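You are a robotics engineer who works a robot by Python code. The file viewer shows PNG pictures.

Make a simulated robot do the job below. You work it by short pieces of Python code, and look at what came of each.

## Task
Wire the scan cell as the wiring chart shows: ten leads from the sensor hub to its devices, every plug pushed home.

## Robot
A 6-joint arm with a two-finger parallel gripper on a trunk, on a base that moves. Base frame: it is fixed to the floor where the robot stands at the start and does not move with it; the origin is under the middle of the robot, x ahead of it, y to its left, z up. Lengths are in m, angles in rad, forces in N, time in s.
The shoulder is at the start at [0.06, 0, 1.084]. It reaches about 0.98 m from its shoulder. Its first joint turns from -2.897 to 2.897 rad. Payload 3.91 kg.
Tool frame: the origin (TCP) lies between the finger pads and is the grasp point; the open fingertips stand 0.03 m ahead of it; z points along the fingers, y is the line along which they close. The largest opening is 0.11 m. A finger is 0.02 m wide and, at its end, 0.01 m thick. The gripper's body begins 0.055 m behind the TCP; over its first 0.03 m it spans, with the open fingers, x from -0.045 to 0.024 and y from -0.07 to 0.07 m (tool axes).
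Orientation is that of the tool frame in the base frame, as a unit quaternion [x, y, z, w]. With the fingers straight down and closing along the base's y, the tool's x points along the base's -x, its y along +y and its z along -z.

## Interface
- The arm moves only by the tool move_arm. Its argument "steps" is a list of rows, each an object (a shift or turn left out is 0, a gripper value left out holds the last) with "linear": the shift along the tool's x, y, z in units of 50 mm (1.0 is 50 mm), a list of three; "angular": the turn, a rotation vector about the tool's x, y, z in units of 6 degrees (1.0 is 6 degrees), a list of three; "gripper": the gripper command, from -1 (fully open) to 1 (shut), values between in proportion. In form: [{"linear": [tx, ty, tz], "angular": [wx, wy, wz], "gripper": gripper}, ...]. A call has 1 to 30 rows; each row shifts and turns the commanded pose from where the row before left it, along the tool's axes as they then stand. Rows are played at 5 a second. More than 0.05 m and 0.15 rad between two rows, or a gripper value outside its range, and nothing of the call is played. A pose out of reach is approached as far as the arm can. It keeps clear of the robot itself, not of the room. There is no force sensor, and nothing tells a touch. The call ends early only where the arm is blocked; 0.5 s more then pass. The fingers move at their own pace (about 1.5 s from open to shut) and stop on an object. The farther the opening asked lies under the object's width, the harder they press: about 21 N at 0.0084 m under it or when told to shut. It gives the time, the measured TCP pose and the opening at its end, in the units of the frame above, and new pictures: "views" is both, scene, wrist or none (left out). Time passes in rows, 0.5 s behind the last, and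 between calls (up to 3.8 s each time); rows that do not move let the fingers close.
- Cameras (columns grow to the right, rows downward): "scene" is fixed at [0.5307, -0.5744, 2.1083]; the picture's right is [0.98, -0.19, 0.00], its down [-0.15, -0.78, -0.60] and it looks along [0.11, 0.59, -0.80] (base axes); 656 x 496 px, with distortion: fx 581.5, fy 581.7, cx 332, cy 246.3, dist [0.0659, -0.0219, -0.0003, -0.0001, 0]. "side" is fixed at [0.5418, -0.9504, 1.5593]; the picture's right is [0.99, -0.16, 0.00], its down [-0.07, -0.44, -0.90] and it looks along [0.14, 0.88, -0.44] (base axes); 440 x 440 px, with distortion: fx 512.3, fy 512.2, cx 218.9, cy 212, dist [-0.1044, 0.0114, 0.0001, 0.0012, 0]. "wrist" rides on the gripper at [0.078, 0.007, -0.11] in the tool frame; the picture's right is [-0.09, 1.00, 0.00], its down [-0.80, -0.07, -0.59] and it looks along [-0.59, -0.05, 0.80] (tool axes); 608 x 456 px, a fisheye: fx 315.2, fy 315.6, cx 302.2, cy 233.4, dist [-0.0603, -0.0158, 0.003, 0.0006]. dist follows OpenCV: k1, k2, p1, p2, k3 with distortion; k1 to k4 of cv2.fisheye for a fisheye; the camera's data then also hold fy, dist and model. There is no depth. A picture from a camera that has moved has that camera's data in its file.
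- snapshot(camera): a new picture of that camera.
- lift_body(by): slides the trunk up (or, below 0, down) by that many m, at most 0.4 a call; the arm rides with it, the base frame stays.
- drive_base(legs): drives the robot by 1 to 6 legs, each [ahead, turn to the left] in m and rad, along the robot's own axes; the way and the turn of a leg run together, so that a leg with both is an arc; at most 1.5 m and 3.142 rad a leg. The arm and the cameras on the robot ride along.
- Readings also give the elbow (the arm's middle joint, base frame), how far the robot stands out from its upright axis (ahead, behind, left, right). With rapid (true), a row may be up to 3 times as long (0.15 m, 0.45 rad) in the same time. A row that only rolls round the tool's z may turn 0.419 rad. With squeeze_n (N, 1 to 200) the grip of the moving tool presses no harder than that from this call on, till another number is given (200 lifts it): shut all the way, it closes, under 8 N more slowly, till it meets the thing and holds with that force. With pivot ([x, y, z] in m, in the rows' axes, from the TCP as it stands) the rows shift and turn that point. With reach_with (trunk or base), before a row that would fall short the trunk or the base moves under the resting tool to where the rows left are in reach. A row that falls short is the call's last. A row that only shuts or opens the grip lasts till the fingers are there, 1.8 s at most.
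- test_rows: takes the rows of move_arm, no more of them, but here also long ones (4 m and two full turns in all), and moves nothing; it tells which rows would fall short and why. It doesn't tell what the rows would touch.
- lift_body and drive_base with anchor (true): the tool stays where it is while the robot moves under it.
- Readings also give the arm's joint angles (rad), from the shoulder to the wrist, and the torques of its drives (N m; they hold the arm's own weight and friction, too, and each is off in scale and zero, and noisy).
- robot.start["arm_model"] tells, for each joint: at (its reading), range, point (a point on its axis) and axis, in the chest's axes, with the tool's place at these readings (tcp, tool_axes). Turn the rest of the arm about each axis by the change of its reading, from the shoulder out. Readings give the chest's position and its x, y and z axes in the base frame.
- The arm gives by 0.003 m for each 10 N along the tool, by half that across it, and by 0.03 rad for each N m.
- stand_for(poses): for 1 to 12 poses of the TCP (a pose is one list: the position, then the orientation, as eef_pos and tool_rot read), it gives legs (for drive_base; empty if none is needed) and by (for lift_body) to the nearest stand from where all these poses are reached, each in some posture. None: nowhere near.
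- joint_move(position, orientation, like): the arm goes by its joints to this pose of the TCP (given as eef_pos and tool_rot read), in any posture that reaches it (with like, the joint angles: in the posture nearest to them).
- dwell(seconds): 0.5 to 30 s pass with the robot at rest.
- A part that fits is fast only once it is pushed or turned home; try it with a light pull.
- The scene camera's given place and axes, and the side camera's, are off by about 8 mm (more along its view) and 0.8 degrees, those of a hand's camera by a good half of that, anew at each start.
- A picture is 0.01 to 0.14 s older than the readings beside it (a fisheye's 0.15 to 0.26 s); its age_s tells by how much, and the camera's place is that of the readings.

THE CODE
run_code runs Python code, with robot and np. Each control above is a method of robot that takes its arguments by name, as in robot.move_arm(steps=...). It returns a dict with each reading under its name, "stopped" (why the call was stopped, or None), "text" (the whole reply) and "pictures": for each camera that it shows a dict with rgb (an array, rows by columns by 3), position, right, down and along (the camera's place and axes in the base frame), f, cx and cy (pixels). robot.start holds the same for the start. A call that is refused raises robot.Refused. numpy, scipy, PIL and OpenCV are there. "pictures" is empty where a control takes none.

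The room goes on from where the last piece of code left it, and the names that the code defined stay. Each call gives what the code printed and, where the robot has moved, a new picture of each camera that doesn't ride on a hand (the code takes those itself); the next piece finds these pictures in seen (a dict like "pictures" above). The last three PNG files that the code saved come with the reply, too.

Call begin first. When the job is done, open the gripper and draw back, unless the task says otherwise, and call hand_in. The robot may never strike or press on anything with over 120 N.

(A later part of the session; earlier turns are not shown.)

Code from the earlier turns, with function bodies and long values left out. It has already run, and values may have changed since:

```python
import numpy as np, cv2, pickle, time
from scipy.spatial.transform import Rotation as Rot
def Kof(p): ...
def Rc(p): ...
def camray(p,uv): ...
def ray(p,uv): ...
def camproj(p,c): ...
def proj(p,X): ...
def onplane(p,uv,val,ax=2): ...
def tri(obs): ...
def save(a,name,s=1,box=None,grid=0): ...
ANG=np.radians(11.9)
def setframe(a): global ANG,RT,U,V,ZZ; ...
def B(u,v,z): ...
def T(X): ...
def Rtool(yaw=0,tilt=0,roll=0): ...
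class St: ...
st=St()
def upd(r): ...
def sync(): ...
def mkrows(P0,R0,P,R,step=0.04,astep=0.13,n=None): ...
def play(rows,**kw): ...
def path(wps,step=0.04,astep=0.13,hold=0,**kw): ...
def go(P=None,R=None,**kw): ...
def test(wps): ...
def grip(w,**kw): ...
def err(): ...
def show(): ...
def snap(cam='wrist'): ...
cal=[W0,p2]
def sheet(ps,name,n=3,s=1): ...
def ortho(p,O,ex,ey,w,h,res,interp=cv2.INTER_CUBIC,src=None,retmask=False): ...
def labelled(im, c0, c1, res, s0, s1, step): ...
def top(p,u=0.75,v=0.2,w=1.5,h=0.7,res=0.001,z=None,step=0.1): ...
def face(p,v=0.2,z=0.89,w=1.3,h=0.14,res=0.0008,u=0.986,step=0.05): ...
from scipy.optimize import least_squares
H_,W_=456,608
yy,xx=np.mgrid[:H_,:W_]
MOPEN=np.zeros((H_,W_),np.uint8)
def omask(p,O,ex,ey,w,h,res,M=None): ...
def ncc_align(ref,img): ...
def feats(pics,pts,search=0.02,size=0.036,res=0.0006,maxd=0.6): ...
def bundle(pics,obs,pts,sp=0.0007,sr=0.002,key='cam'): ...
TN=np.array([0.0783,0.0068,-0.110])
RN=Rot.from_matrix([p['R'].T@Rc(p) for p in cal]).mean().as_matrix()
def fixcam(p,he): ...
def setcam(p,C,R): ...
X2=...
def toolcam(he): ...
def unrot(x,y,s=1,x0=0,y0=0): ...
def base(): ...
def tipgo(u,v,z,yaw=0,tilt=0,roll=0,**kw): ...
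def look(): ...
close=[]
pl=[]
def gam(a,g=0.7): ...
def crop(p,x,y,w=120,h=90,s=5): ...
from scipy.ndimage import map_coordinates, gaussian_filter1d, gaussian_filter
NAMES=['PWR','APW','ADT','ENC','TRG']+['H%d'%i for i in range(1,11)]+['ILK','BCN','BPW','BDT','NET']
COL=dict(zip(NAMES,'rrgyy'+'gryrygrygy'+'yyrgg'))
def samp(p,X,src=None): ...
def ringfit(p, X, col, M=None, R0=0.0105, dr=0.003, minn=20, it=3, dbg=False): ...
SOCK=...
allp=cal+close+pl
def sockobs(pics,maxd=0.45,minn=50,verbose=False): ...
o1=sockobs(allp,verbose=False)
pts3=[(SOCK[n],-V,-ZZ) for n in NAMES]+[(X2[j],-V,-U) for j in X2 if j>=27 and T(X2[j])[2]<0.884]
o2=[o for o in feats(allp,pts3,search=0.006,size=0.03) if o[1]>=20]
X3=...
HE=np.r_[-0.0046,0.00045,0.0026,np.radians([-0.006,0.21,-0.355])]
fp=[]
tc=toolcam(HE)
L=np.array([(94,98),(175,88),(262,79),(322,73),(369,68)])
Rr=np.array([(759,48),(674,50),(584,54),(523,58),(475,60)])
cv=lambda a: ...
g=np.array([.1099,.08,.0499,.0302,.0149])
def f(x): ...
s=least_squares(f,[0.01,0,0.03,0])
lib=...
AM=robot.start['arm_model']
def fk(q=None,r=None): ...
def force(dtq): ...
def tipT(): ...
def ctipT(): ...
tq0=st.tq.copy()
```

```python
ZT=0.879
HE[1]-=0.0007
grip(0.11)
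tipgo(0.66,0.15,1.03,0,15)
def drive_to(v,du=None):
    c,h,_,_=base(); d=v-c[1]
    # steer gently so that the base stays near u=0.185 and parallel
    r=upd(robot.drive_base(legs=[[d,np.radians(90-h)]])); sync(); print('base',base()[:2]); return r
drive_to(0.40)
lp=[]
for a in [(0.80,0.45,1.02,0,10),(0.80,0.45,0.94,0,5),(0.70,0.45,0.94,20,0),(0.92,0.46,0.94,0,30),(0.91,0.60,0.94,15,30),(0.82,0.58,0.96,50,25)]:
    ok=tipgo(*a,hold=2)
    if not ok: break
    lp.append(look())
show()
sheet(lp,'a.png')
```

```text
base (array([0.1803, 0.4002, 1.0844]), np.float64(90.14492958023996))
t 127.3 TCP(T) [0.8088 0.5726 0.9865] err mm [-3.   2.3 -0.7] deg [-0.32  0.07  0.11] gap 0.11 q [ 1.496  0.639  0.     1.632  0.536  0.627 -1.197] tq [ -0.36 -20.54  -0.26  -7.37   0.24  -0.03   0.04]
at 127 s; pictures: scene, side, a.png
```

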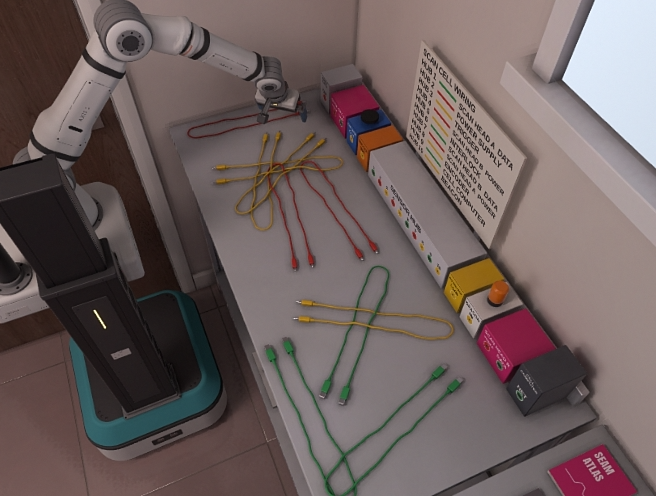

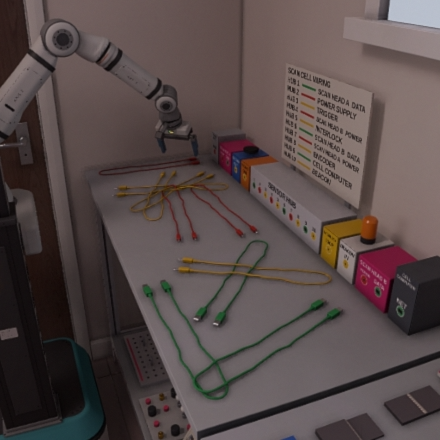

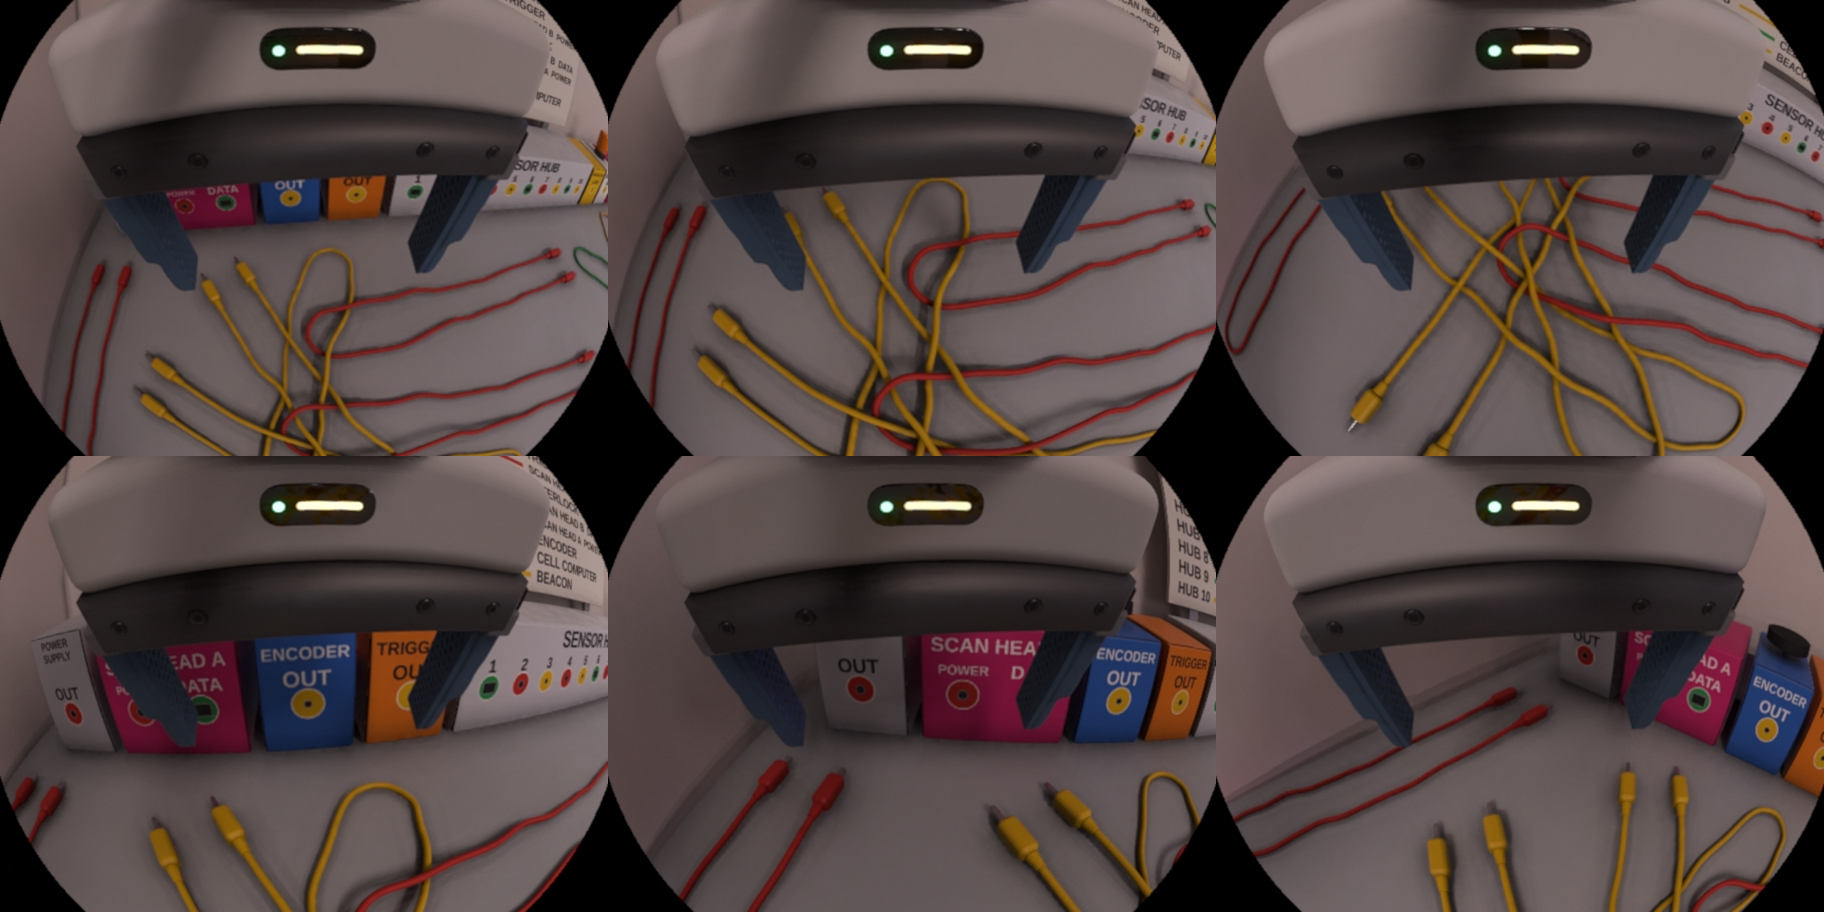

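```python
for n,v in zip(NAMES,[0.675,0.596,0.544,0.467,0.389]+[0.309-0.04*i for i in range(10)]+[-0.1239,-0.198,-0.272,-0.323,-0.397]): SOCK[n]=B(0.972,v,0.9186)
for p in lp:
    for n in NAMES[:7]:
        d=SOCK[n]-p['position'];D=np.linalg.norm(d)
        if D>0.33 or d@p['along']/D<0.6: continue
        f=ringfit(p,SOCK[n],COL[n],dr=0.004,it=4)
        if f and f[2]>45: print(p['id'],n,T(f[0]),round(f[1]*1000,2),f[2])
save(gam(np.hstack([top(lp[1],u=0.77,v=0.47,w=0.24,h=0.28,res=0.0003,z=0.885,step=0.02),top(lp[2],u=0.72,v=0.45,w=0.24,h=0.28,res=0.0003,z=0.885,step=0.02)])),'a.png')
save(gam(np.hstack([top(lp[4],u=0.88,v=0.7,w=0.24,h=0.28,res=0.0005,z=ZT,step=0.02),top(lp[5],u=0.88,v=0.7,w=0.24,h=0.28,res=0.0005,z=ZT,step=0.02),top(lp[0],u=0.88,v=0.7,w=0.24,h=0.28,res=0.0005,z=ZT,step=0.02)]),0.5),'b.png')
```

```text
40 H1 [0.972  0.3086 0.92  ] 10.2 70
40 H2 [0.972  0.2686 0.9201] 10.11 65
41 TRG [0.972  0.3819 0.9184] 9.71 68
at 127 s; pictures: a.png, b.png
```

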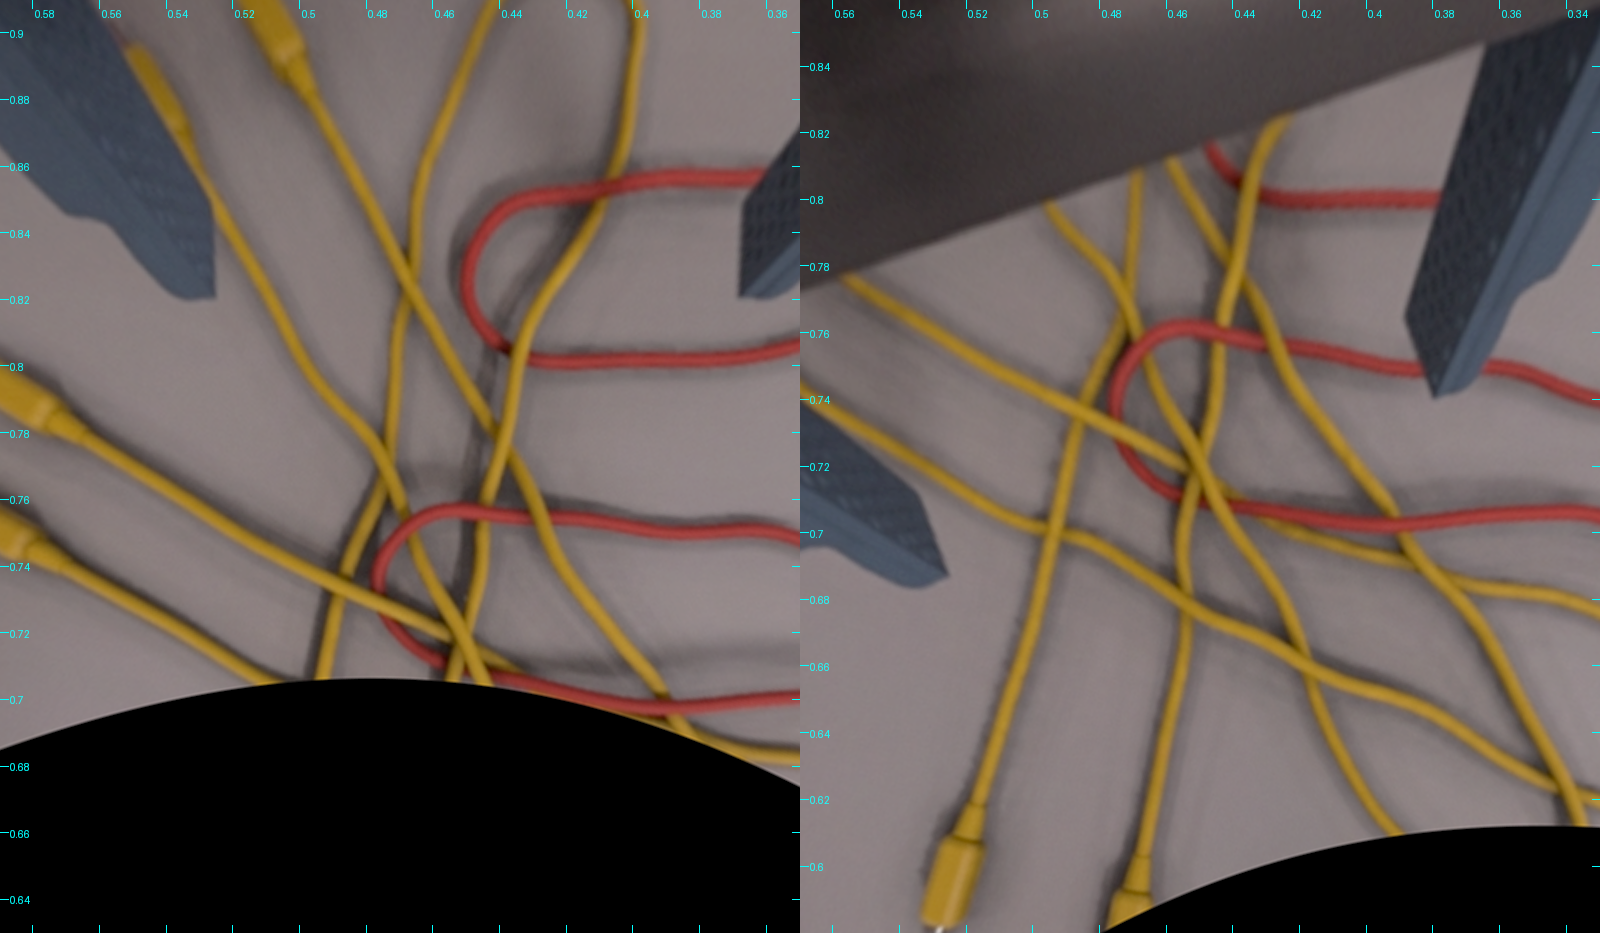

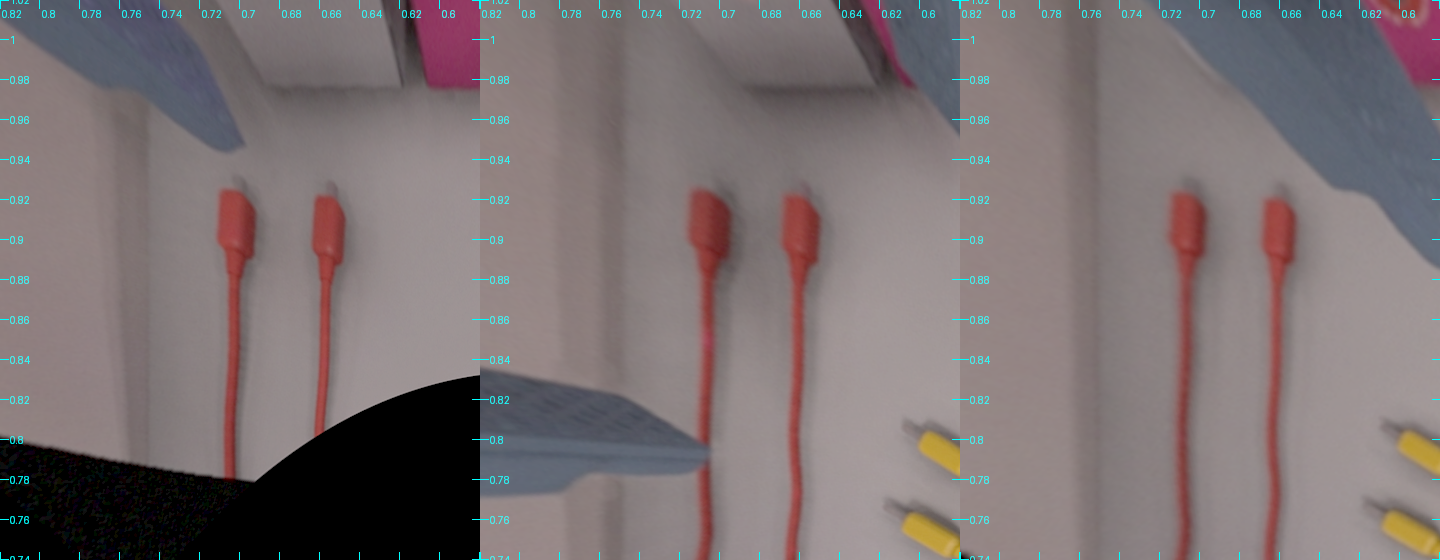

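```python
lib=r'''
DIM={'y':[0.024,0.010,0.010,0.002],'r':[0.026,0.012,0.012,0.0025],'g':[0.026,0.016,0.012,0.001]}
NOSE={'y':0.014,'r':0.0095,'g':0.014}
def colness(rgb,c):
    a=rgb.astype(np.float32);R,G,Bl=a[...,0],a[...,1],a[...,2]
    if c=='r': return R-1.08*G-0.6*np.maximum(G-Bl,0)*2
    if c=='y': return G-Bl-1.5*np.maximum(G-R,0)
    return G-0.93*R
def plugR(yaw,pitch=0,roll=0): return RT@Rot.from_euler('ZYX',[yaw,-pitch,roll],degrees=True).as_matrix()
def sdf(Q,dim,cab=True):
    # plug frame: origin at the middle of the body's front face, x along the nose
    L,W,H,r=dim
    q=np.abs(Q+[L/2,0,0])-(np.array([L,W,H])/2-r)
    d=np.linalg.norm(np.maximum(q,0),axis=-1)+np.minimum(q.max(-1),0)-r
    s=-Q[...,0]-L; rad=np.hypot(Q[...,1],Q[...,2])
    rr=np.where(s<0.0125,0.0034-0.001*np.clip(s,0,0.0125)/0.0125,0.002)
    return np.minimum(d,np.maximum(rad-rr,-s-0.002))
def plugcov(o,D,C,R,dim):
    ol=(o-C)@R;Dl=D@R;t0=(np.array([-dim[0]/2,0,0])-ol)@Dl.T
    ts=t0[:,None]+np.linspace(-0.024,0.024,33)[None]
    d=sdf(ol+ts[...,None]*Dl[:,None],dim);i=d.argmin(1);n=np.arange(len(D))
    ts=ts[n,i][:,None]+np.linspace(-0.0015,0.0015,7)[None]
    d=sdf(ol+ts[...,None]*Dl[:,None],dim);i=d.argmin(1)
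    return d[n,i]/t0*315,(ol+ts[n,i][:,None]*Dl)
def plugdata(p,C,R,c,band=6,M=None):
    dim=DIM[c];uv=proj(p,C-R[:,0]*dim[0]/2);x0,y0=np.round(uv).astype(int);n=int(0.026*315/np.linalg.norm(C-p['position']))+10
    ys,xs=np.mgrid[max(0,y0-n):min(456,y0+n),max(0,x0-n):min(608,x0+n)];xs=xs.ravel();ys=ys.ravel()
    M=maskof(p) if M is None else M
    k=M[ys,xs]>0;xs,ys=xs[k],ys[k]
    D=ray(p,np.c_[xs,ys]);d,Q=plugcov(p['position'],D,C,R,dim)
    k=(d<band)&(d>-band)&(Q[:,0]>-dim[0]-0.008)
    s=colness(p['rgb'],c);g=p['rgb'].astype(np.float32).sum(-1)
    ins=(d<-1)&(Q[:,0]>-dim[0])
    if ins.sum()<5: return None
    lvl=np.percentile(s[ys[ins],xs[ins]],75)
    sm=cv2.GaussianBlur(s,(0,0),0.8);mx=np.maximum(cv2.dilate(sm,cv2.getStructuringElement(cv2.MORPH_ELLIPSE,(5,5))),0.45*lvl)
    return D[k],np.clip(s/mx,0,1)[ys[k],xs[k]],p['position']
def maskof(p):
    if 'M' in p: return p['M']
    M=np.zeros((H_,W_),np.uint8); M[np.hypot(xx-302.2,yy-233.4)<300]=255
    cv2.fillPoly(M,[np.array([(30,456),(55,370),(75,320),(85,274),(200,277),(300,273),(400,267),(515,252),(545,310),(575,400),(560,456)],np.int32)],0)
    tc=toolcam(HE);h=p['gap']/2+0.0003
    for s in(-1,1):
        for z0,z1,t0,t1 in[(0.030,0.010,0.0115,0.0115),(0.012,-0.05,0.0165,0.019)]:
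            P=[(x,s*(h+y*t)+0.0003,z) for x in(-0.0105,0.0105) for y in(0,1) for z,t in((z0,t0),(z1,t1))]
            cv2.fillConvexPoly(M,cv2.convexHull(np.round(proj(tc,np.array(P))).astype(np.int32)),0)
    p['M']=cv2.erode(M,np.ones((3,3),np.uint8));return p['M']
def fitplug(ps,c,u,v,yaw,free=(),z=None,verbose=True,pitch=0,roll=0):
    # u,v: middle of the body.  returns dict
    val=dict(u=u,v=v,yaw=yaw,z=ZT+DIM[c][2]/2 if z is None else z,pitch=pitch,roll=roll,L=DIM[c][0],W=DIM[c][1],H=DIM[c][2],r=DIM[c][3]);v0=dict(val)
    sc=dict(u=.001,v=.001,yaw=2,z=.001,pitch=2,roll=3,L=.001,W=.001,H=.001,r=.001)
    def pose(w):
        R=plugR(w['yaw'],w['pitch'],w['roll']);return B(w['u'],w['v'],w['z'])+R[:,0]*w['L']/2,R,[w['L'],w['W'],w['H'],w['r']]
    for band,sig,keys in[(14,3.0,['u','v','yaw']),(8,1.3,['u','v','yaw']),(4,0.55,['u','v','yaw']+list(free))]:
        C,R,dim=pose(val);data=[d for d in(plugdata(p,C,R,c,band) for p in ps) if d is not None]
        def f(x):
            w=dict(val);w.update({k:val[k]+a*sc[k] for k,a in zip(keys,x)});C,R,dim=pose(w)
            return np.concatenate([1/(1+np.exp(np.clip(plugcov(o,D,C,R,dim)[0]/sig,-30,30)))-y for D,y,o in data]+[[0.03*(w[k]-v0[k])/sc[k] for k in keys if k not in('u','v','yaw')]])
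        def jac(x):
            f0=f(x);return np.array([(f(x+0.05*e)-f0)/0.05 for e in np.eye(len(x))]).T
        s=least_squares(f,np.zeros(len(keys)),jac=jac,loss='soft_l1',f_scale=0.2,max_nfev=12,xtol=1e-3,ftol=1e-3)
        val.update({k:val[k]+a*sc[k] for k,a in zip(keys,s.x)})
    val['rms']=float(np.sqrt(np.mean(s.fun**2)));val['C'],val['R'],_=pose(val);val['c']=c
    if verbose: print(c,{k:round(float(val[k]),1 if k in('yaw','pitch','roll') else 4) for k in keys+['rms']})
    return val
def wire(C,R,c):
    L,W,H,r=DIM[c];segs=[]
    def box(x0,x1,w,h):
        P=np.array([(x,y,z) for x in(x0,x1) for y in(-w/2,w/2) for z in(-h/2,h/2)])
        return [(P[i],P[j]) for i in range(8) for j in range(i) if bin(i^j).count('1')==1]
    segs=box(-L,0,W-r*.6,H-r*.6)
    segs+=box(0,NOSE[c],0.0117,0.008) if c=='g' else [(np.zeros(3),np.array([NOSE[c],0,0]))]
    return [(C+R@a,C+R@b) for a,b in segs]
def view(p,X,w=110,h=90,s=5,segs=(),pts=(),g=0.7):
    x,y=np.round(proj(p,X)).astype(int);a=np.pad(p['rgb'],((h,h),(w,w),(0,0)));x=int(np.clip(x,0,607));y=int(np.clip(y,0,455))
    x0,y0=x-w//2,y-h//2
    im=cv2.resize(np.ascontiguousarray(a[y0+h:y0+2*h,x0+w:x0+2*w]),None,fx=s,fy=s,interpolation=cv2.INTER_CUBIC)
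    im=(255*np.clip(im/max(150.,np.percentile(im,99.5)),0,1)**g).astype(np.uint8)
    q=lambda P:tuple(np.round(((proj(p,P)-[x0,y0]+.5)*s-.5)*16).astype(int).tolist())
    for a,b in segs: cv2.line(im,q(a),q(b),(0,255,255),1,cv2.LINE_AA,4)
    for P,col in pts: cv2.circle(im,q(P),32,col,-1,cv2.LINE_AA,4)
    return np.ascontiguousarray(np.rot90(im,2))
'''
open('lib7.py','w').write(lib); exec(lib)
for p in allp: fixcam(p,HE)
t=time.time()
fy=fitplug([pl[1],pl[2],pl[3]],'y',0.63,-0.032,150,free=['z','L','W','H','r'])
fy2=fitplug([pl[1],pl[2],pl[3]],'y',0.652,0.008,150,free=['z','L','W','H','r'])
fr=fitplug([pl[0],close[1],close[2],close[6],close[0]],'r',0.877,0.097,-88,free=['z','L','W','H','r'])
fg=fitplug([pl[3],pl[4],pl[5],pl[6]],'g',0.567,-0.083,90,free=['z','L','W','H','r'])
print(time.time()-t)
sheet([view(p,f['C']-f['R'][:,0]*.012,segs=wire(f['C'],f['R'],f['c'])) for p,f in [(pl[2],fy),(pl[3],fy),(pl[0],fr),(close[1],fr),(pl[4],fg),(pl[5],fg)]],'a.png')
```

```text
y {'u': 0.6282, 'v': -0.0298, 'yaw': 151.5, 'z': 0.8865, 'L': 0.0282, 'W': 0.0117, 'H': 0.0122, 'r': 0.0049, 'rms': 0.1392}
y {'u': 0.6506, 'v': 0.0087, 'yaw': 148.3, 'z': 0.8862, 'L': 0.0279, 'W': 0.0113, 'H': 0.0134, 'r': 0.0047, 'rms': 0.1294}
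r {'u': 0.8741, 'v': 0.0987, 'yaw': -87.4, 'z': 0.8845, 'L': 0.0283, 'W': 0.0119, 'H': 0.0126, 'r': 0.0046, 'rms': 0.1576}
g {'u': 0.5657, 'v': -0.0838, 'yaw': 91.9, 'z': 0.8849, 'L': 0.0263, 'W': 0.0143, 'H': 0.0094, 'r': -0.0015, 'rms': 0.1557}
42.62453818321228
at 127 s; pictures: a.png
```

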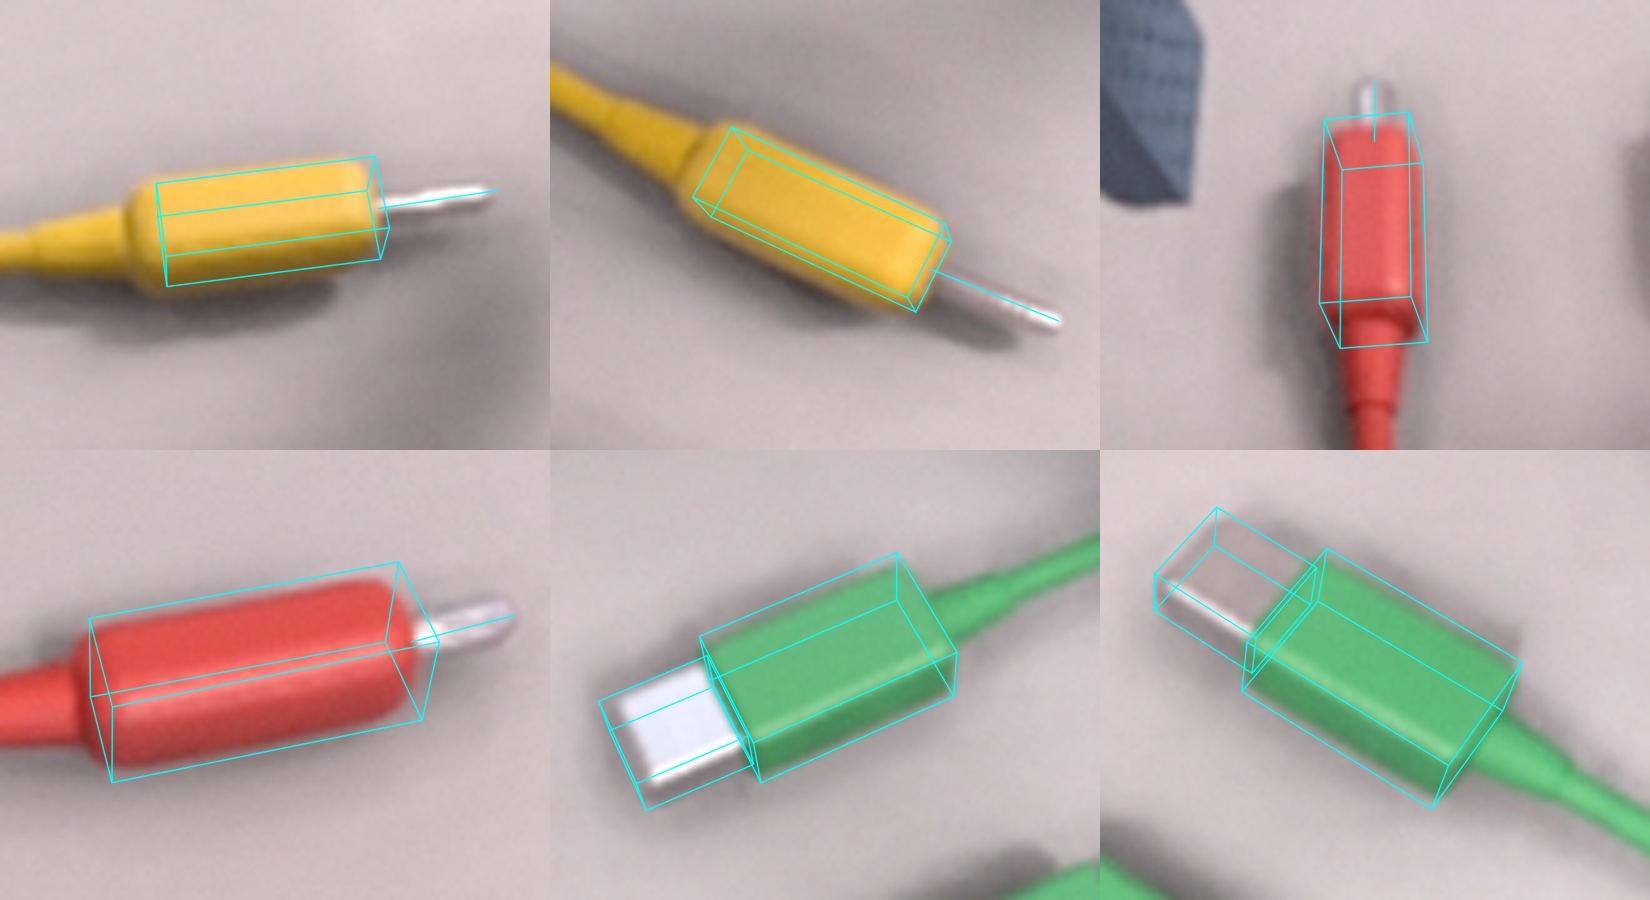

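```python
DIM={'y':[0.0275,0.0113,0.0113,0.0035],'r':[0.0275,0.0113,0.0113,0.0035],'g':[0.026,0.015,0.011,0.001]}
NOSE={'y':0.0135,'r':0.0095,'g':0.013}
lib=r'''
TILT=18
def wrap(a): return (a+180)%360-180
def yawof(R): 
    y=T(R[:,1]); return np.degrees(np.arctan2(-y[0],y[1]))
def tiltof(R):
    a=np.radians(yawof(R)); z=T(R[:,2]); return np.degrees(np.arctan2(z[0]*np.cos(a)+z[1]*np.sin(a),-z[2]))
def turn_to(u,v,z,yaw,tilt=None,roll=0,y0=None,**kw):
    # straight line of the fingertips, the yaw runs linearly from the present yaw (so the way round is chosen by the caller)
    tilt=TILT if tilt is None else tilt
    a=ctipT();y0=yawof(st.cR) if y0 is None else y0;t0=tiltof(st.cR);b=np.array([u,v,z])
    step=kw.pop('step',0.035);astep=kw.pop('astep',0.12)
    n=max(1,int(np.ceil(max(np.linalg.norm(b-a)/step,np.radians(np.hypot(yaw-y0,tilt-t0))/astep))))
    w=[]
    for s in np.arange(1,n+1)/n:
        R=Rtool(y0+s*(yaw-y0),t0+s*(tilt-t0),roll*s);w.append((B(*(a+s*(b-a)))-R[:,2]*0.03,R))
    return path(w,step=0.048,astep=0.145,**kw)
def shift(du=0,dv=0,dz=0,**kw): return go(st.cP+B(du,dv,dz),None,**kw)
def mtip(p): return T(p['Pm']+p['Rm'][:,2]*0.03)
def dirv(yaw): return np.array([np.cos(np.radians(yaw)),np.sin(np.radians(yaw))])
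def hover(c,u,v,yaw,gap=0.03,tilt=None,two=True,free=('z','pitch'),roll=0,h=0.03):
    tilt=TILT if tilt is None else tilt
    if abs(st.gap-0.06)>0.003: grip(0.06)
    f=dirv(yaw);ps=[]
    if two:
        turn_to(u+f[0]*0.02,v+f[1]*0.02,ZT+h+0.045,yaw,max(tilt-10,0) ,roll,hold=2);ps.append(look())
    turn_to(u,v,ZT+h,yaw,tilt,roll,hold=2);ps.append(look())
    F=fitplug(ps,c,u,v,yaw,free=free if two else ())
    st.F=F;st.hp=ps
    return F
def showfit(ps,F,name='a.png'):
    sheet([view(p,F['C']-F['R'][:,0]*.012,w=130,h=110,s=4,segs=wire(F['C'],F['R'],F['c'])) for p in ps],name,len(ps))
'''
open('lib8.py','w').write(lib); exec(lib)
F=fitplug([lp[3],lp[4],lp[5]],'y',0.882,0.543,30,free=['z'])
F=hover('y',F['u'],F['v'],F['yaw']); showfit(st.hp,F); show()
```

```text
y {'u': 0.8765, 'v': 0.5408, 'yaw': 30.3, 'z': 0.8865, 'rms': 0.1278}
y {'u': 0.8819, 'v': 0.5434, 'yaw': 32.1, 'z': 0.8775, 'pitch': 14.4, 'rms': 0.1881}
t 131.0 TCP(T) [0.867  0.5389 0.9371] err mm [-1.4  2.8 -0.4] deg [ 0.1  -0.4  -0.17] gap 0.0599 q [ 1.504  0.82   0.     1.41   0.232  0.635 -0.627] tq [ -0.06 -24.04  -0.35  -7.37   0.11  -0.17   0.03]
at 131 s; pictures: scene, side, a.png
```

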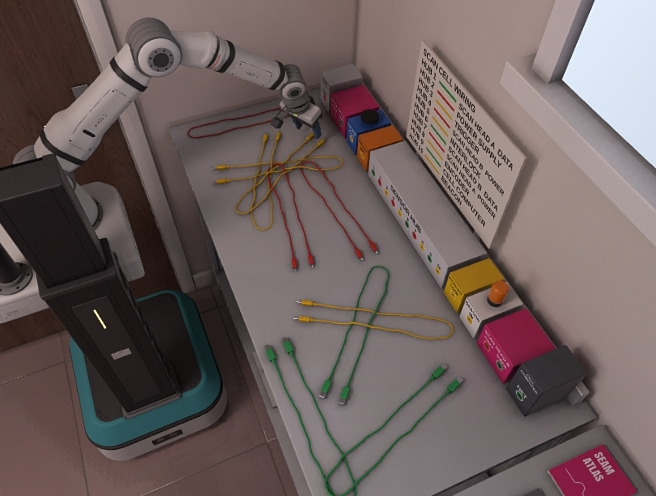

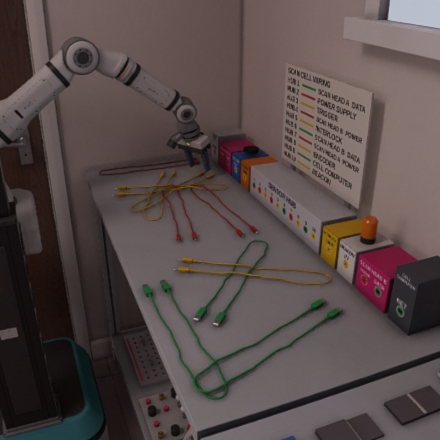

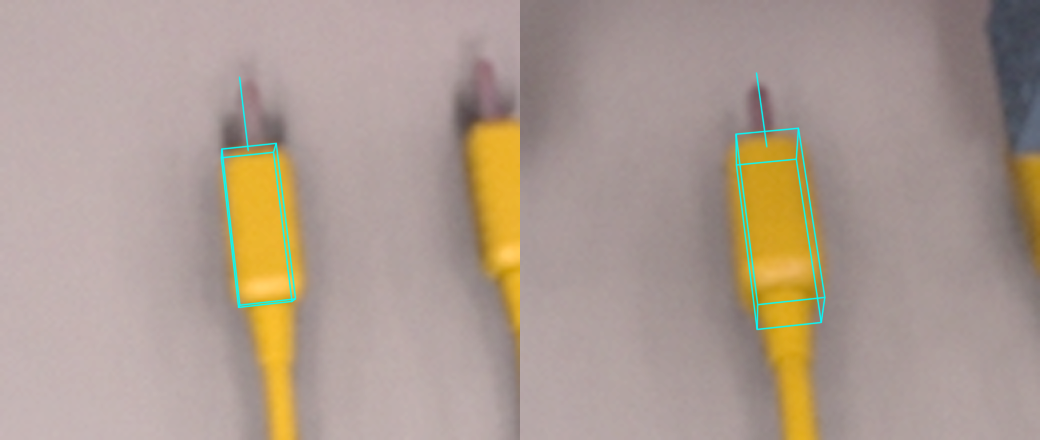

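```python
lib=r'''
def descend(F,gap=0.026,back=0.0008,tilt=None,roll=0,touch=True,zlow=None):
    # F was fitted in the picture st.hp[-1]; move relative to that picture's pose
    tilt=TILT if tilt is None else tilt
    p=st.hp[-1];off=T(p['cP']-p['Pm']);dyaw=wrap(yawof(p['cR'])-yawof(p['Rm']))
    y0=yawof(st.cR);yaw=y0+wrap(F['yaw']+dyaw-y0);f=dirv(F['yaw'])
    u,v=np.array([F['u'],F['v']])-f*back+off[:2]
    zc=ZT+0.0005+0.010*np.sin(np.radians(tilt))+off[2]+abs(np.sin(np.radians(roll)))*(gap/2+0.006)
    grip(gap)
    tipgo(u,v,ctipT()[2],yaw,tilt,roll)
    if zlow is not None: tipgo(u,v,zlow+off[2],yaw,tilt,roll,step=0.01,hold=1); return
    tipgo(u,v,zc+0.006,yaw,tilt,roll,step=0.01);tipgo(u,v,zc+0.004,yaw,tilt,roll);tq0=st.tq.copy()
    for dz in np.arange(0.003,-0.0045,-0.001):
        tipgo(u,v,zc+dz,yaw,tilt,roll);Fz=force(st.tq-tq0)[2]
        print('  dz %.0f meas %.4f Fz %.1f'%(dz*1000,tipT()[2],Fz),end=';')
        if Fz<-2.5 and dz<0.0025: break
    print(); shift(dz=0.0007)
'''
open('lib9.py','w').write(lib); exec(lib)
for p in st.hp: F=fitplug([p],'y',0.8765,0.541,30)
descend(F)
p=look(); 
F2=fitplug([p],'y',F['u'],F['v'],F['yaw']); showfit([p],F2); print(mtip(p))
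```

```text
y {'u': 0.8794, 'v': 0.5414, 'yaw': 30.6, 'rms': 0.0975}
y {'u': 0.8768, 'v': 0.5416, 'yaw': 30.4, 'rms': 0.1078}
  dz 3 meas 0.8870 Fz 0.5;  dz 2 meas 0.8856 Fz 0.4;  dz 1 meas 0.8841 Fz 0.7;  dz 0 meas 0.8835 Fz -0.1;  dz -1 meas 0.8834 Fz -2.6;
y {'u': 0.879, 'v': 0.5421, 'yaw': 30.4, 'rms': 0.1227}
[0.8777 0.5395 0.8836]
at 137 s; pictures: scene, side, a.png
```

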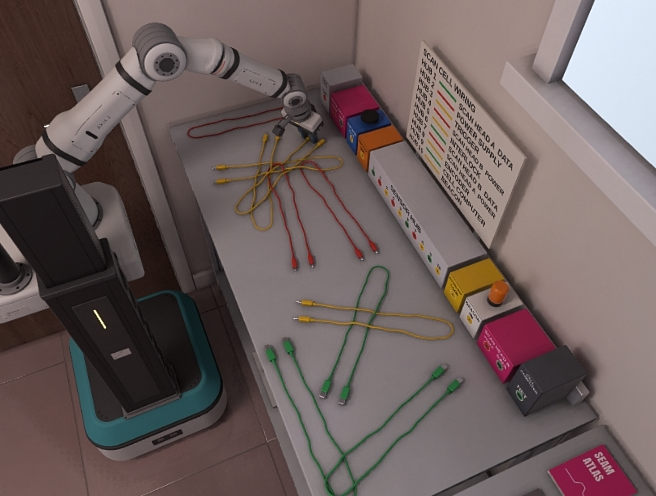

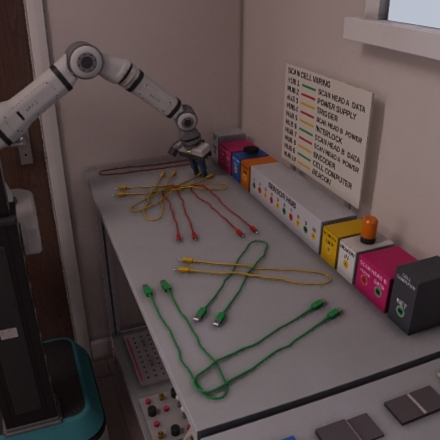

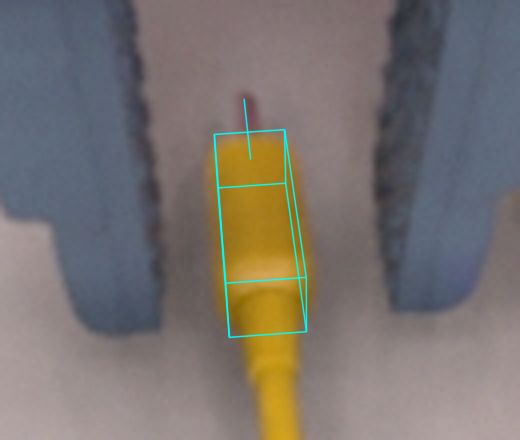

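```python
ZT=0.880
grip(0.016); print(grip(0.0)); upd(robot.dwell(seconds=0.5)); g0=look(); print(st.gap,mtip(g0))
shift(dz=0.04,step=0.015,hold=1); g1=look(); print(st.gap)
tc=toolcam(HE)
def handview(p,segs=(),pts=(),w=90,h=110,s=5):
    q=dict(tc);q['rgb']=p['rgb']; return view(q,np.array([-0.008,0,0.028]),w,h,s,segs,pts)
sheet([handview(g0),handview(g1)],'a.png',2)
```

```text
0.0111
0.011 [0.8773 0.54   0.8836]
0.011
at 140 s; pictures: scene, side, a.png
```

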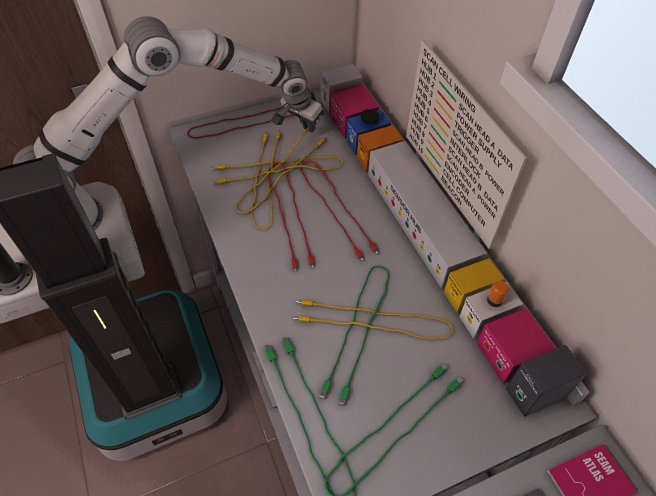

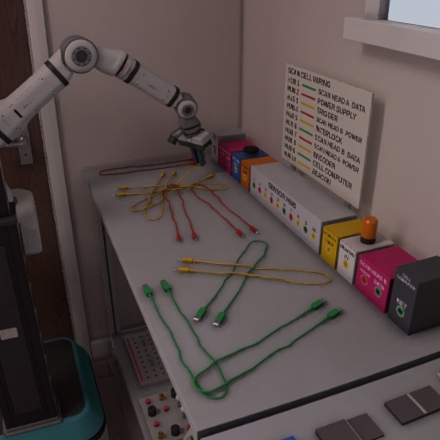

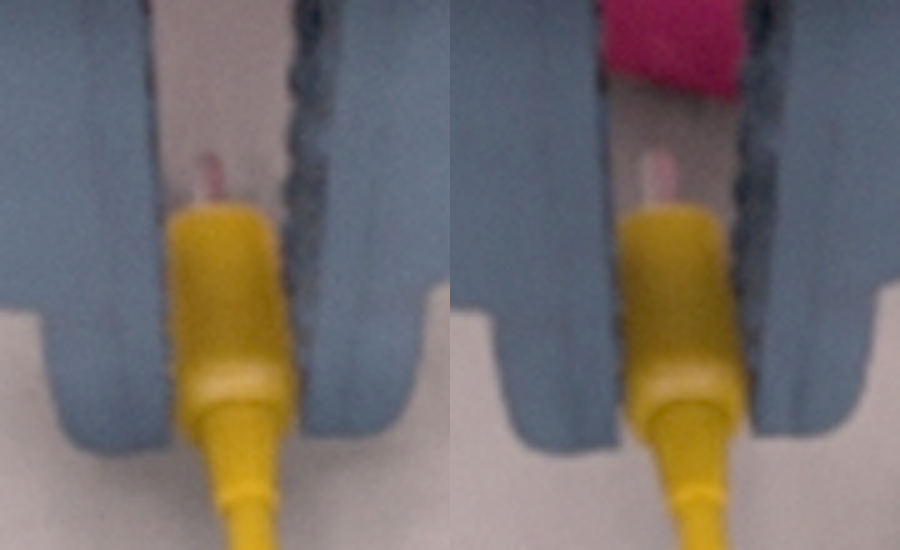

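```python
lib=r'''
def inhand(p,c,tilt=None):
    # p: picture taken just after the fingers shut, plug still lying on the table, finger corner touching the table
    tilt=TILT if tilt is None else tilt
    q=dict(p);q.pop('M',None);R=Rtool(0,tilt);P=B(0.7,0,ZT+0.0003+0.010*np.sin(np.radians(tilt)))-R[:,2]*0.03
    setcam(q,P+R@tc['position'],R@Rc(tc));q['gap']=p['gap']+0.003
    F=fitplug([q],c,0.701,0,0,verbose=False)
    h=dict(c=c,C=R.T@(F['C']-P),R=R.T@plugR(0),tilt=tilt,ref=p)
    print('in hand: front %.1f mm ahead of tip centre, side %.2f, yaw %.1f rms %.3f'%((T(F['C'])[0]-0.7)*1000,T(F['C'])[1]*1000,F['yaw'],F['rms']))
    h['N']=h['C']+h['R'][:,0]*NOSE[c]
    return h
def aimpose(name,d,dv=0,dz=0,yaw=0,pitch=0,roll=0):
    h=st.h;R=plugR(yaw,pitch,roll)@h['R'].T
    return SOCK[name]+B(-d,dv,dz)-R@h['N'],R
def nose(p): return p['Pm']+p['Rm']@st.h['N']
def slit(p,name,w=70,h=80,s=7):
    N=nose(p);Cw=p['Pm']+p['Rm']@st.h['C']
    return view(p,N,w,h,s,pts=[(N,(0,255,255)),(SOCK[name],(255,0,255))])
'''
open('lib10.py','w').write(lib); exec(lib)
st.h=inhand(g0,'y')
turn_to(0.88,0.50,0.955,20); turn_to(0.90,0.382,0.945,0)
go(*aimpose('TRG',0.025),step=0.015,hold=1); p=look(); print(T(nose(p)))
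go(*aimpose('TRG',0.012),step=0.01,hold=2); p2=look(); print(T(nose(p2))); show()
sheet([slit(p,'TRG'),slit(p2,'TRG')],'a.png',2); save(gam(np.rot90(p2['rgb'],2)),'b.png')
```

```text
in hand: front 15.1 mm ahead of tip centre, side -0.14, yaw -0.7 rms 0.127
[0.949  0.3886 0.9182]
[0.9616 0.3889 0.9174]
t 144.4 TCP(T) [0.9236 0.3895 0.9435] err mm [ 1.5  0.4 -1.4] deg [-0.2  -0.05 -0.08] gap 0.011 q [ 1.677  0.934  0.     1.159  0.044  0.737 -0.133] tq [  0.07 -26.55  -0.23  -7.8    0.11  -0.44  -0.03]
at 145 s; pictures: scene, side, a.png, b.png
```

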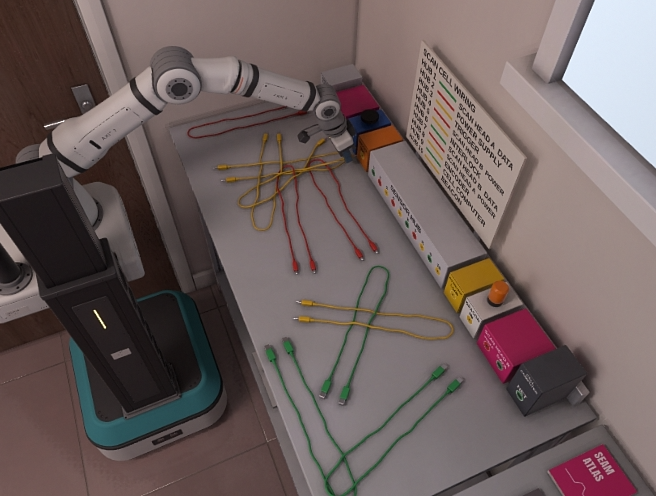

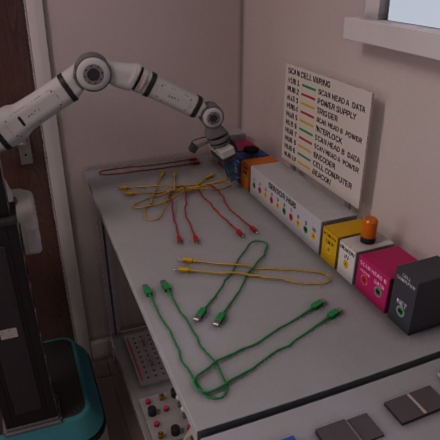

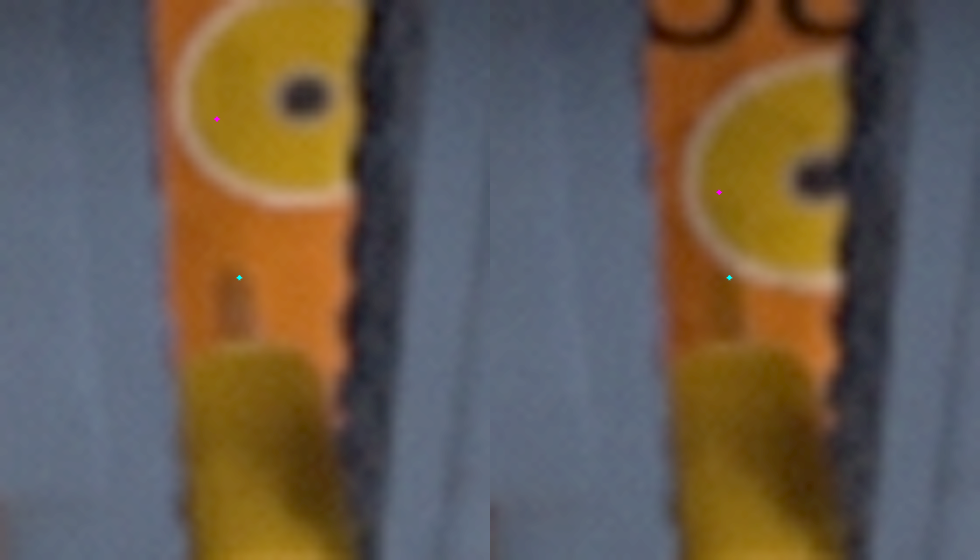

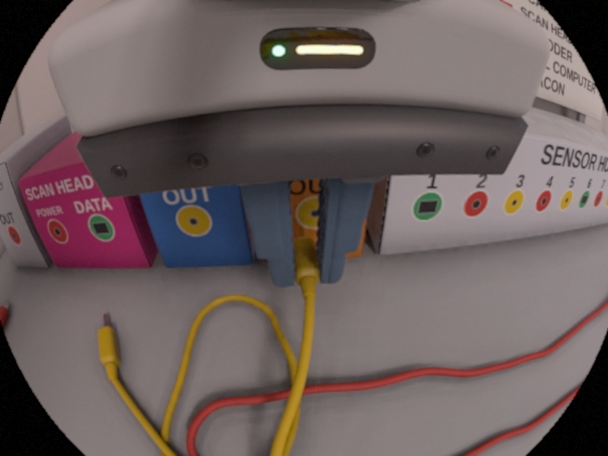

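```python
for n,v in zip(NAMES[:5],[0.655,0.581,0.53,0.456,0.382]): SOCK[n]=B(0.972,v,0.9186)
for q in lp+[p,p2]: maskof(q)
pics=allp+lp+[p,p2]
o1=sockobs(pics,minn=45)
pts3=[(SOCK[n],-V,-ZZ) for n in NAMES]
he,d,X3,C,RC=bundle(pics,o1,pts3,key='meas')
for j in X3: print(NAMES[j],T(X3[j]),sum(o[1]==j for o in o1),end='; ')
lib=r'''
HOLE={'y':(0.0022,),'r':(0.0031,),'g':(0.0064,0.0045)}
def findhole(p,name,X=None,search=0.004,res=0.0002,M=None):
    # centre of the dark opening on the face plane
    c=COL[name];X=SOCK[name] if X is None else X;h=HOLE[c]
    w=2*(max(h)+0.003);n=int(round(w/res))|1;m=int(round(search/res))
    a=(np.arange(n)-(n-1)/2)*res;x,y=np.meshgrid(a,a)
    d=np.hypot(x,y)-h[0] if c!='g' else np.maximum(np.abs(x)-h[0],np.abs(y)-h[1])
    t=(1/(1+np.exp(-d/0.0004))).astype(np.float32);wt=((d<0.0024)&(np.hypot(x,y)<0.0098)).astype(np.float32)
    im=ortho(p,X,-V,-ZZ,(n+2*m)*res,(n+2*m)*res,res).astype(np.float32)
    s=im[...,1] if c=='g' else im[...,0]
    mk=(omask(p,X,-V,-ZZ,(n+2*m)*res,(n+2*m)*res,res,maskof(p) if M is None else M)>0).astype(np.float32)
    cc=lambda A,K:cv2.matchTemplate(np.ascontiguousarray(A),np.ascontiguousarray(K),cv2.TM_CCORR).astype(float)
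    s=s-s.mean();N=cc(mk,wt)+1e-6;ss=cc(mk*s,wt)/N;tt=cc(mk,wt*t)/N
    r=(cc(mk*s,wt*t)/N-ss*tt)/np.sqrt(np.maximum((cc(mk*s*s,wt)/N-ss**2)*(cc(mk,wt*t*t)/N-tt**2),1e-6));r[N<0.35*wt.sum()]=-1
    j,i=np.unravel_index(r.argmax(),r.shape)
    return X-(i-m)*res*V-(j-m)*res*ZZ,r.max()
def refine(p,extra=(),skip=(),verbose=True):
    # camera pose from the rings in view (and extra (name, pixel) marks), with the arm's reading as a prior
    ob=[(SOCK[n],uv,0.2) for n,uv in extra];used=[n for n,_ in extra]
    for n in NAMES:
        d=SOCK[n]-p['position'];D=np.linalg.norm(d)
        if n in skip or n in used or n in DONE or D>0.30 or d@p['along']/D<0.65: continue
        f=ringfit(p,SOCK[n],COL[n],M=maskof(p),dr=0.003,it=3)
        if f and f[2]>48 and abs(f[1]-0.0101)<0.0009 and np.linalg.norm(f[0]-SOCK[n])<0.004: ob.append((SOCK[n],proj(p,f[0]),0.4));used.append(n)
    if not ob: return p
    X=np.array([o[0] for o in ob]);uv=np.array([o[1] for o in ob]);sg=np.array([o[2] for o in ob])[:,None]
    P0,R0=p['Pm'],p['Rm'];tR=Rc(tc)
    def pose(x): return P0+x[:3]*0.001,Rot.from_rotvec(x[3:]*0.002).as_matrix()@R0
    def f(x):
        P,R=pose(x);return np.r_[((camproj(p,(X-P-R@tc['position'])@(R@tR))-uv)/sg).ravel(),x/np.array([1,1,1,1,1,1])]
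    s=least_squares(f,np.zeros(6),loss='soft_l1',f_scale=2);P,R=pose(s.x)
    p['Pm'],p['Rm']=P,R;setcam(p,P+R@tc['position'],R@tR)
    if verbose: print('  refine',used,'dP',T(s.x[:3]).round(1),'dR',np.degrees(T(s.x[3:]*0.002)).round(2),'res px',np.abs(s.fun[:-6]*np.repeat(sg,2)).max().round(2))
    return p
def sight(name):
    p=look();Xh,q=findhole(p,name)
    refine(p,[(name,proj(p,Xh))] if q>0.75 else [])
    e=T(nose(p)-SOCK[name])*1000;ax=T(p['Rm']@st.h['R'][:,0]);ay=T(p['Rm']@st.h['R'][:,1])
    ang=np.degrees([np.arctan2(ax[1],ax[0]),np.arcsin(ax[2]),np.arcsin(ay[2])])
    print('  hole q %.2f nose-socket mm'%q,e.round(2),'yaw,pitch,roll',ang.round(2));p['e']=e;p['q']=q;p['ang']=ang
    return p
'''
DONE=set()
open('lib11.py','w').write(lib); exec(lib)
```

```text
meas he [-5.53 -0.07  1.34] [ 0.063  0.207 -0.261] sd [0.68 0.57 1.1 ] px med 0.033 pose rms [0.38 0.46 0.56] [0.046 0.019 0.072]
PWR [0.9734 0.6524 0.9214] 3; APW [0.974  0.5779 0.9209] 4; ADT [0.9742 0.5281 0.9206] 4; ENC [0.9739 0.4549 0.9207] 8; TRG [0.974  0.3807 0.9206] 6; H1 [0.9734 0.3078 0.9207] 8; H2 [0.9733 0.2677 0.9207] 9; H3 [0.9732 0.2276 0.9207] 12; H4 [0.973  0.1877 0.9207] 11; H5 [0.9729 0.1476 0.9208] 12; H6 [0.9726 0.1076 0.9208] 8; H7 [0.9725 0.0677 0.9208] 9; H8 [0.9724 0.0277 0.9208] 10; H9 [ 0.9722 -0.0123  0.9208] 14; H10 [ 0.972  -0.0522  0.9208] 11; ILK [ 0.9715 -0.1251  0.921 ] 7; BCN [ 0.9704 -0.1986  0.9213] 4; BPW [ 0.9705 -0.2713  0.9212] 2; BDT [ 0.9808 -0.326   0.9142] 1; NET [ 0.9619 -0.3902  0.9264] 1;
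at 145 s; pictures: none, as the robot has not moved
```

```python
off=np.array([0.524,0.45,0.40,0.327,0.253]+[0.18-0.04*i for i in range(10)]+[-0.253,-0.327,-0.40,-0.45,-0.524])
for q in pics: fixcam(q,HE)
I=np.array([o[0] for o in o1]);J=np.array([o[1] for o in o1]);UV=np.array([o[2] for o in o1]);n=len(pics)
Pm=np.array([q['Pm'] for q in pics]);Rm=np.array([q['Rm'] for q in pics])
def unp(x):
    he=x[:6];gg=x[6:10];d=x[10:].reshape(n,6)
    Rt=Rot.from_rotvec(d[:,3:]).as_matrix()@Rm;Pt=Pm+d[:,:3]
    Xs=np.array([B(0.972+gg[0]-gg[3]*o,0.1287+gg[1]+o,0.92+gg[2]) for o in off])
    return he,gg,d,Xs,Pt+Rt@(TN+he[:3]),Rt@(Rot.from_rotvec(he[3:]).as_matrix()@RN)
def f(x):
    he,gg,d,Xs,C,RC=unp(x);t=toolcam(he)
    c=np.einsum('nji,nj->ni',RC[I],Xs[J]-C[I])
    fing=np.r_[(proj(t,np.c_[g*0+.0102,-g/2-.00107,g*0+.03])-cv(L)).ravel(),(proj(t,np.c_[g*0+.0102,g/2+.00107,g*0+.03])-cv(Rr)).ravel()]
    return np.r_[((camproj(pics[0],c)-UV)/0.15).ravel(),(d/np.r_[[0.0006]*3,[0.0014]*3]).ravel(),he/np.r_[[0.004]*3,[0.008]*3],fing/0.8]
s=least_squares(f,np.r_[HE,np.zeros(4+6*n)],loss='soft_l1',x_scale=0.001)
he,gg,d,Xs,C,RC=unp(s.x); e=s.fun[:2*len(o1)].reshape(-1,2)*.15
print('he',he[:3]*1000,np.degrees(he[3:]),'row',gg[:3]*1000,np.degrees(gg[3]),'px',np.median(np.abs(e)),'pose',d[:,:3].std(0)*1000,np.degrees(d[:,3:].std(0)),'fing',(s.fun[-20:]*.8).round(1))
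print({NAMES[j]:e[J==j].mean(0).round(2).tolist() for j in set(J)})
HE=he; tc=toolcam(HE); SOCK={nm:X for nm,X in zip(NAMES,Xs)}; setframe(ANG+gg[3]); print(np.degrees(ANG),T(SOCK['H1']),T(SOCK['NET']))
st.h=inhand(g0,'y')
go(*aimpose('TRG',0.012),step=0.01,hold=2); p=sight('TRG'); save(slit(p,'TRG'),'a.png')
```

```text
he [-4.6811 -0.3444  2.8048] [ 0.0517  0.1999 -0.2928] row [ 0.412  -1.0384 -1.0436] -0.12714156711736416 px 0.029246159629664703 pose [0.4706 0.5063 0.5182] [0.0473 0.0158 0.0798] fing [-0.  -0.1 -0.  -0.1 -0.  -0.3 -0.2 -0.2 -0.2  0.1  0.2  0.1  0.1  0.1 -0.1  0.  -0.1 -0.2 -0.   0.1]
{'PWR': [-0.15, -0.05], 'APW': [0.12, 0.02], 'ADT': [0.07, 0.02], 'ENC': [0.01, -0.01], 'TRG': [0.01, -0.0], 'H1': [-0.01, 0.01], 'H2': [-0.02, -0.01], 'H3': [0.01, 0.01], 'H4': [-0.01, 0.0], 'H5': [0.02, -0.01], 'H6': [0.0, -0.02], 'H7': [-0.01, -0.02], 'H8': [0.01, 0.03], 'H9': [-0.01, -0.0], 'H10': [-0.02, 0.02], 'ILK': [0.04, -0.02], 'BCN': [0.04, 0.02], 'BPW': [-0.11, -0.03], 'BDT': [-0.11, -0.03], 'NET': [0.32, 0.22]}
12.942858432882637 [0.9721 0.3098 0.919 ] [ 0.9721 -0.3942  0.919 ]
in hand: front 15.1 mm ahead of tip centre, side -0.54, yaw -0.9 rms 0.127
  refine ['TRG', 'APW', 'ADT', 'ENC', 'H1', 'H2', 'H3', 'H4'] dP [-1.  -0.1  0.2] dR [0.11 0.   0.03] res px 0.34
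  hole q 0.97 nose-socket mm [-10.9    0.73  -0.26] yaw,pitch,roll [ 0.12  0.03 -0.05]
at 145 s; pictures: scene, side, a.png
```

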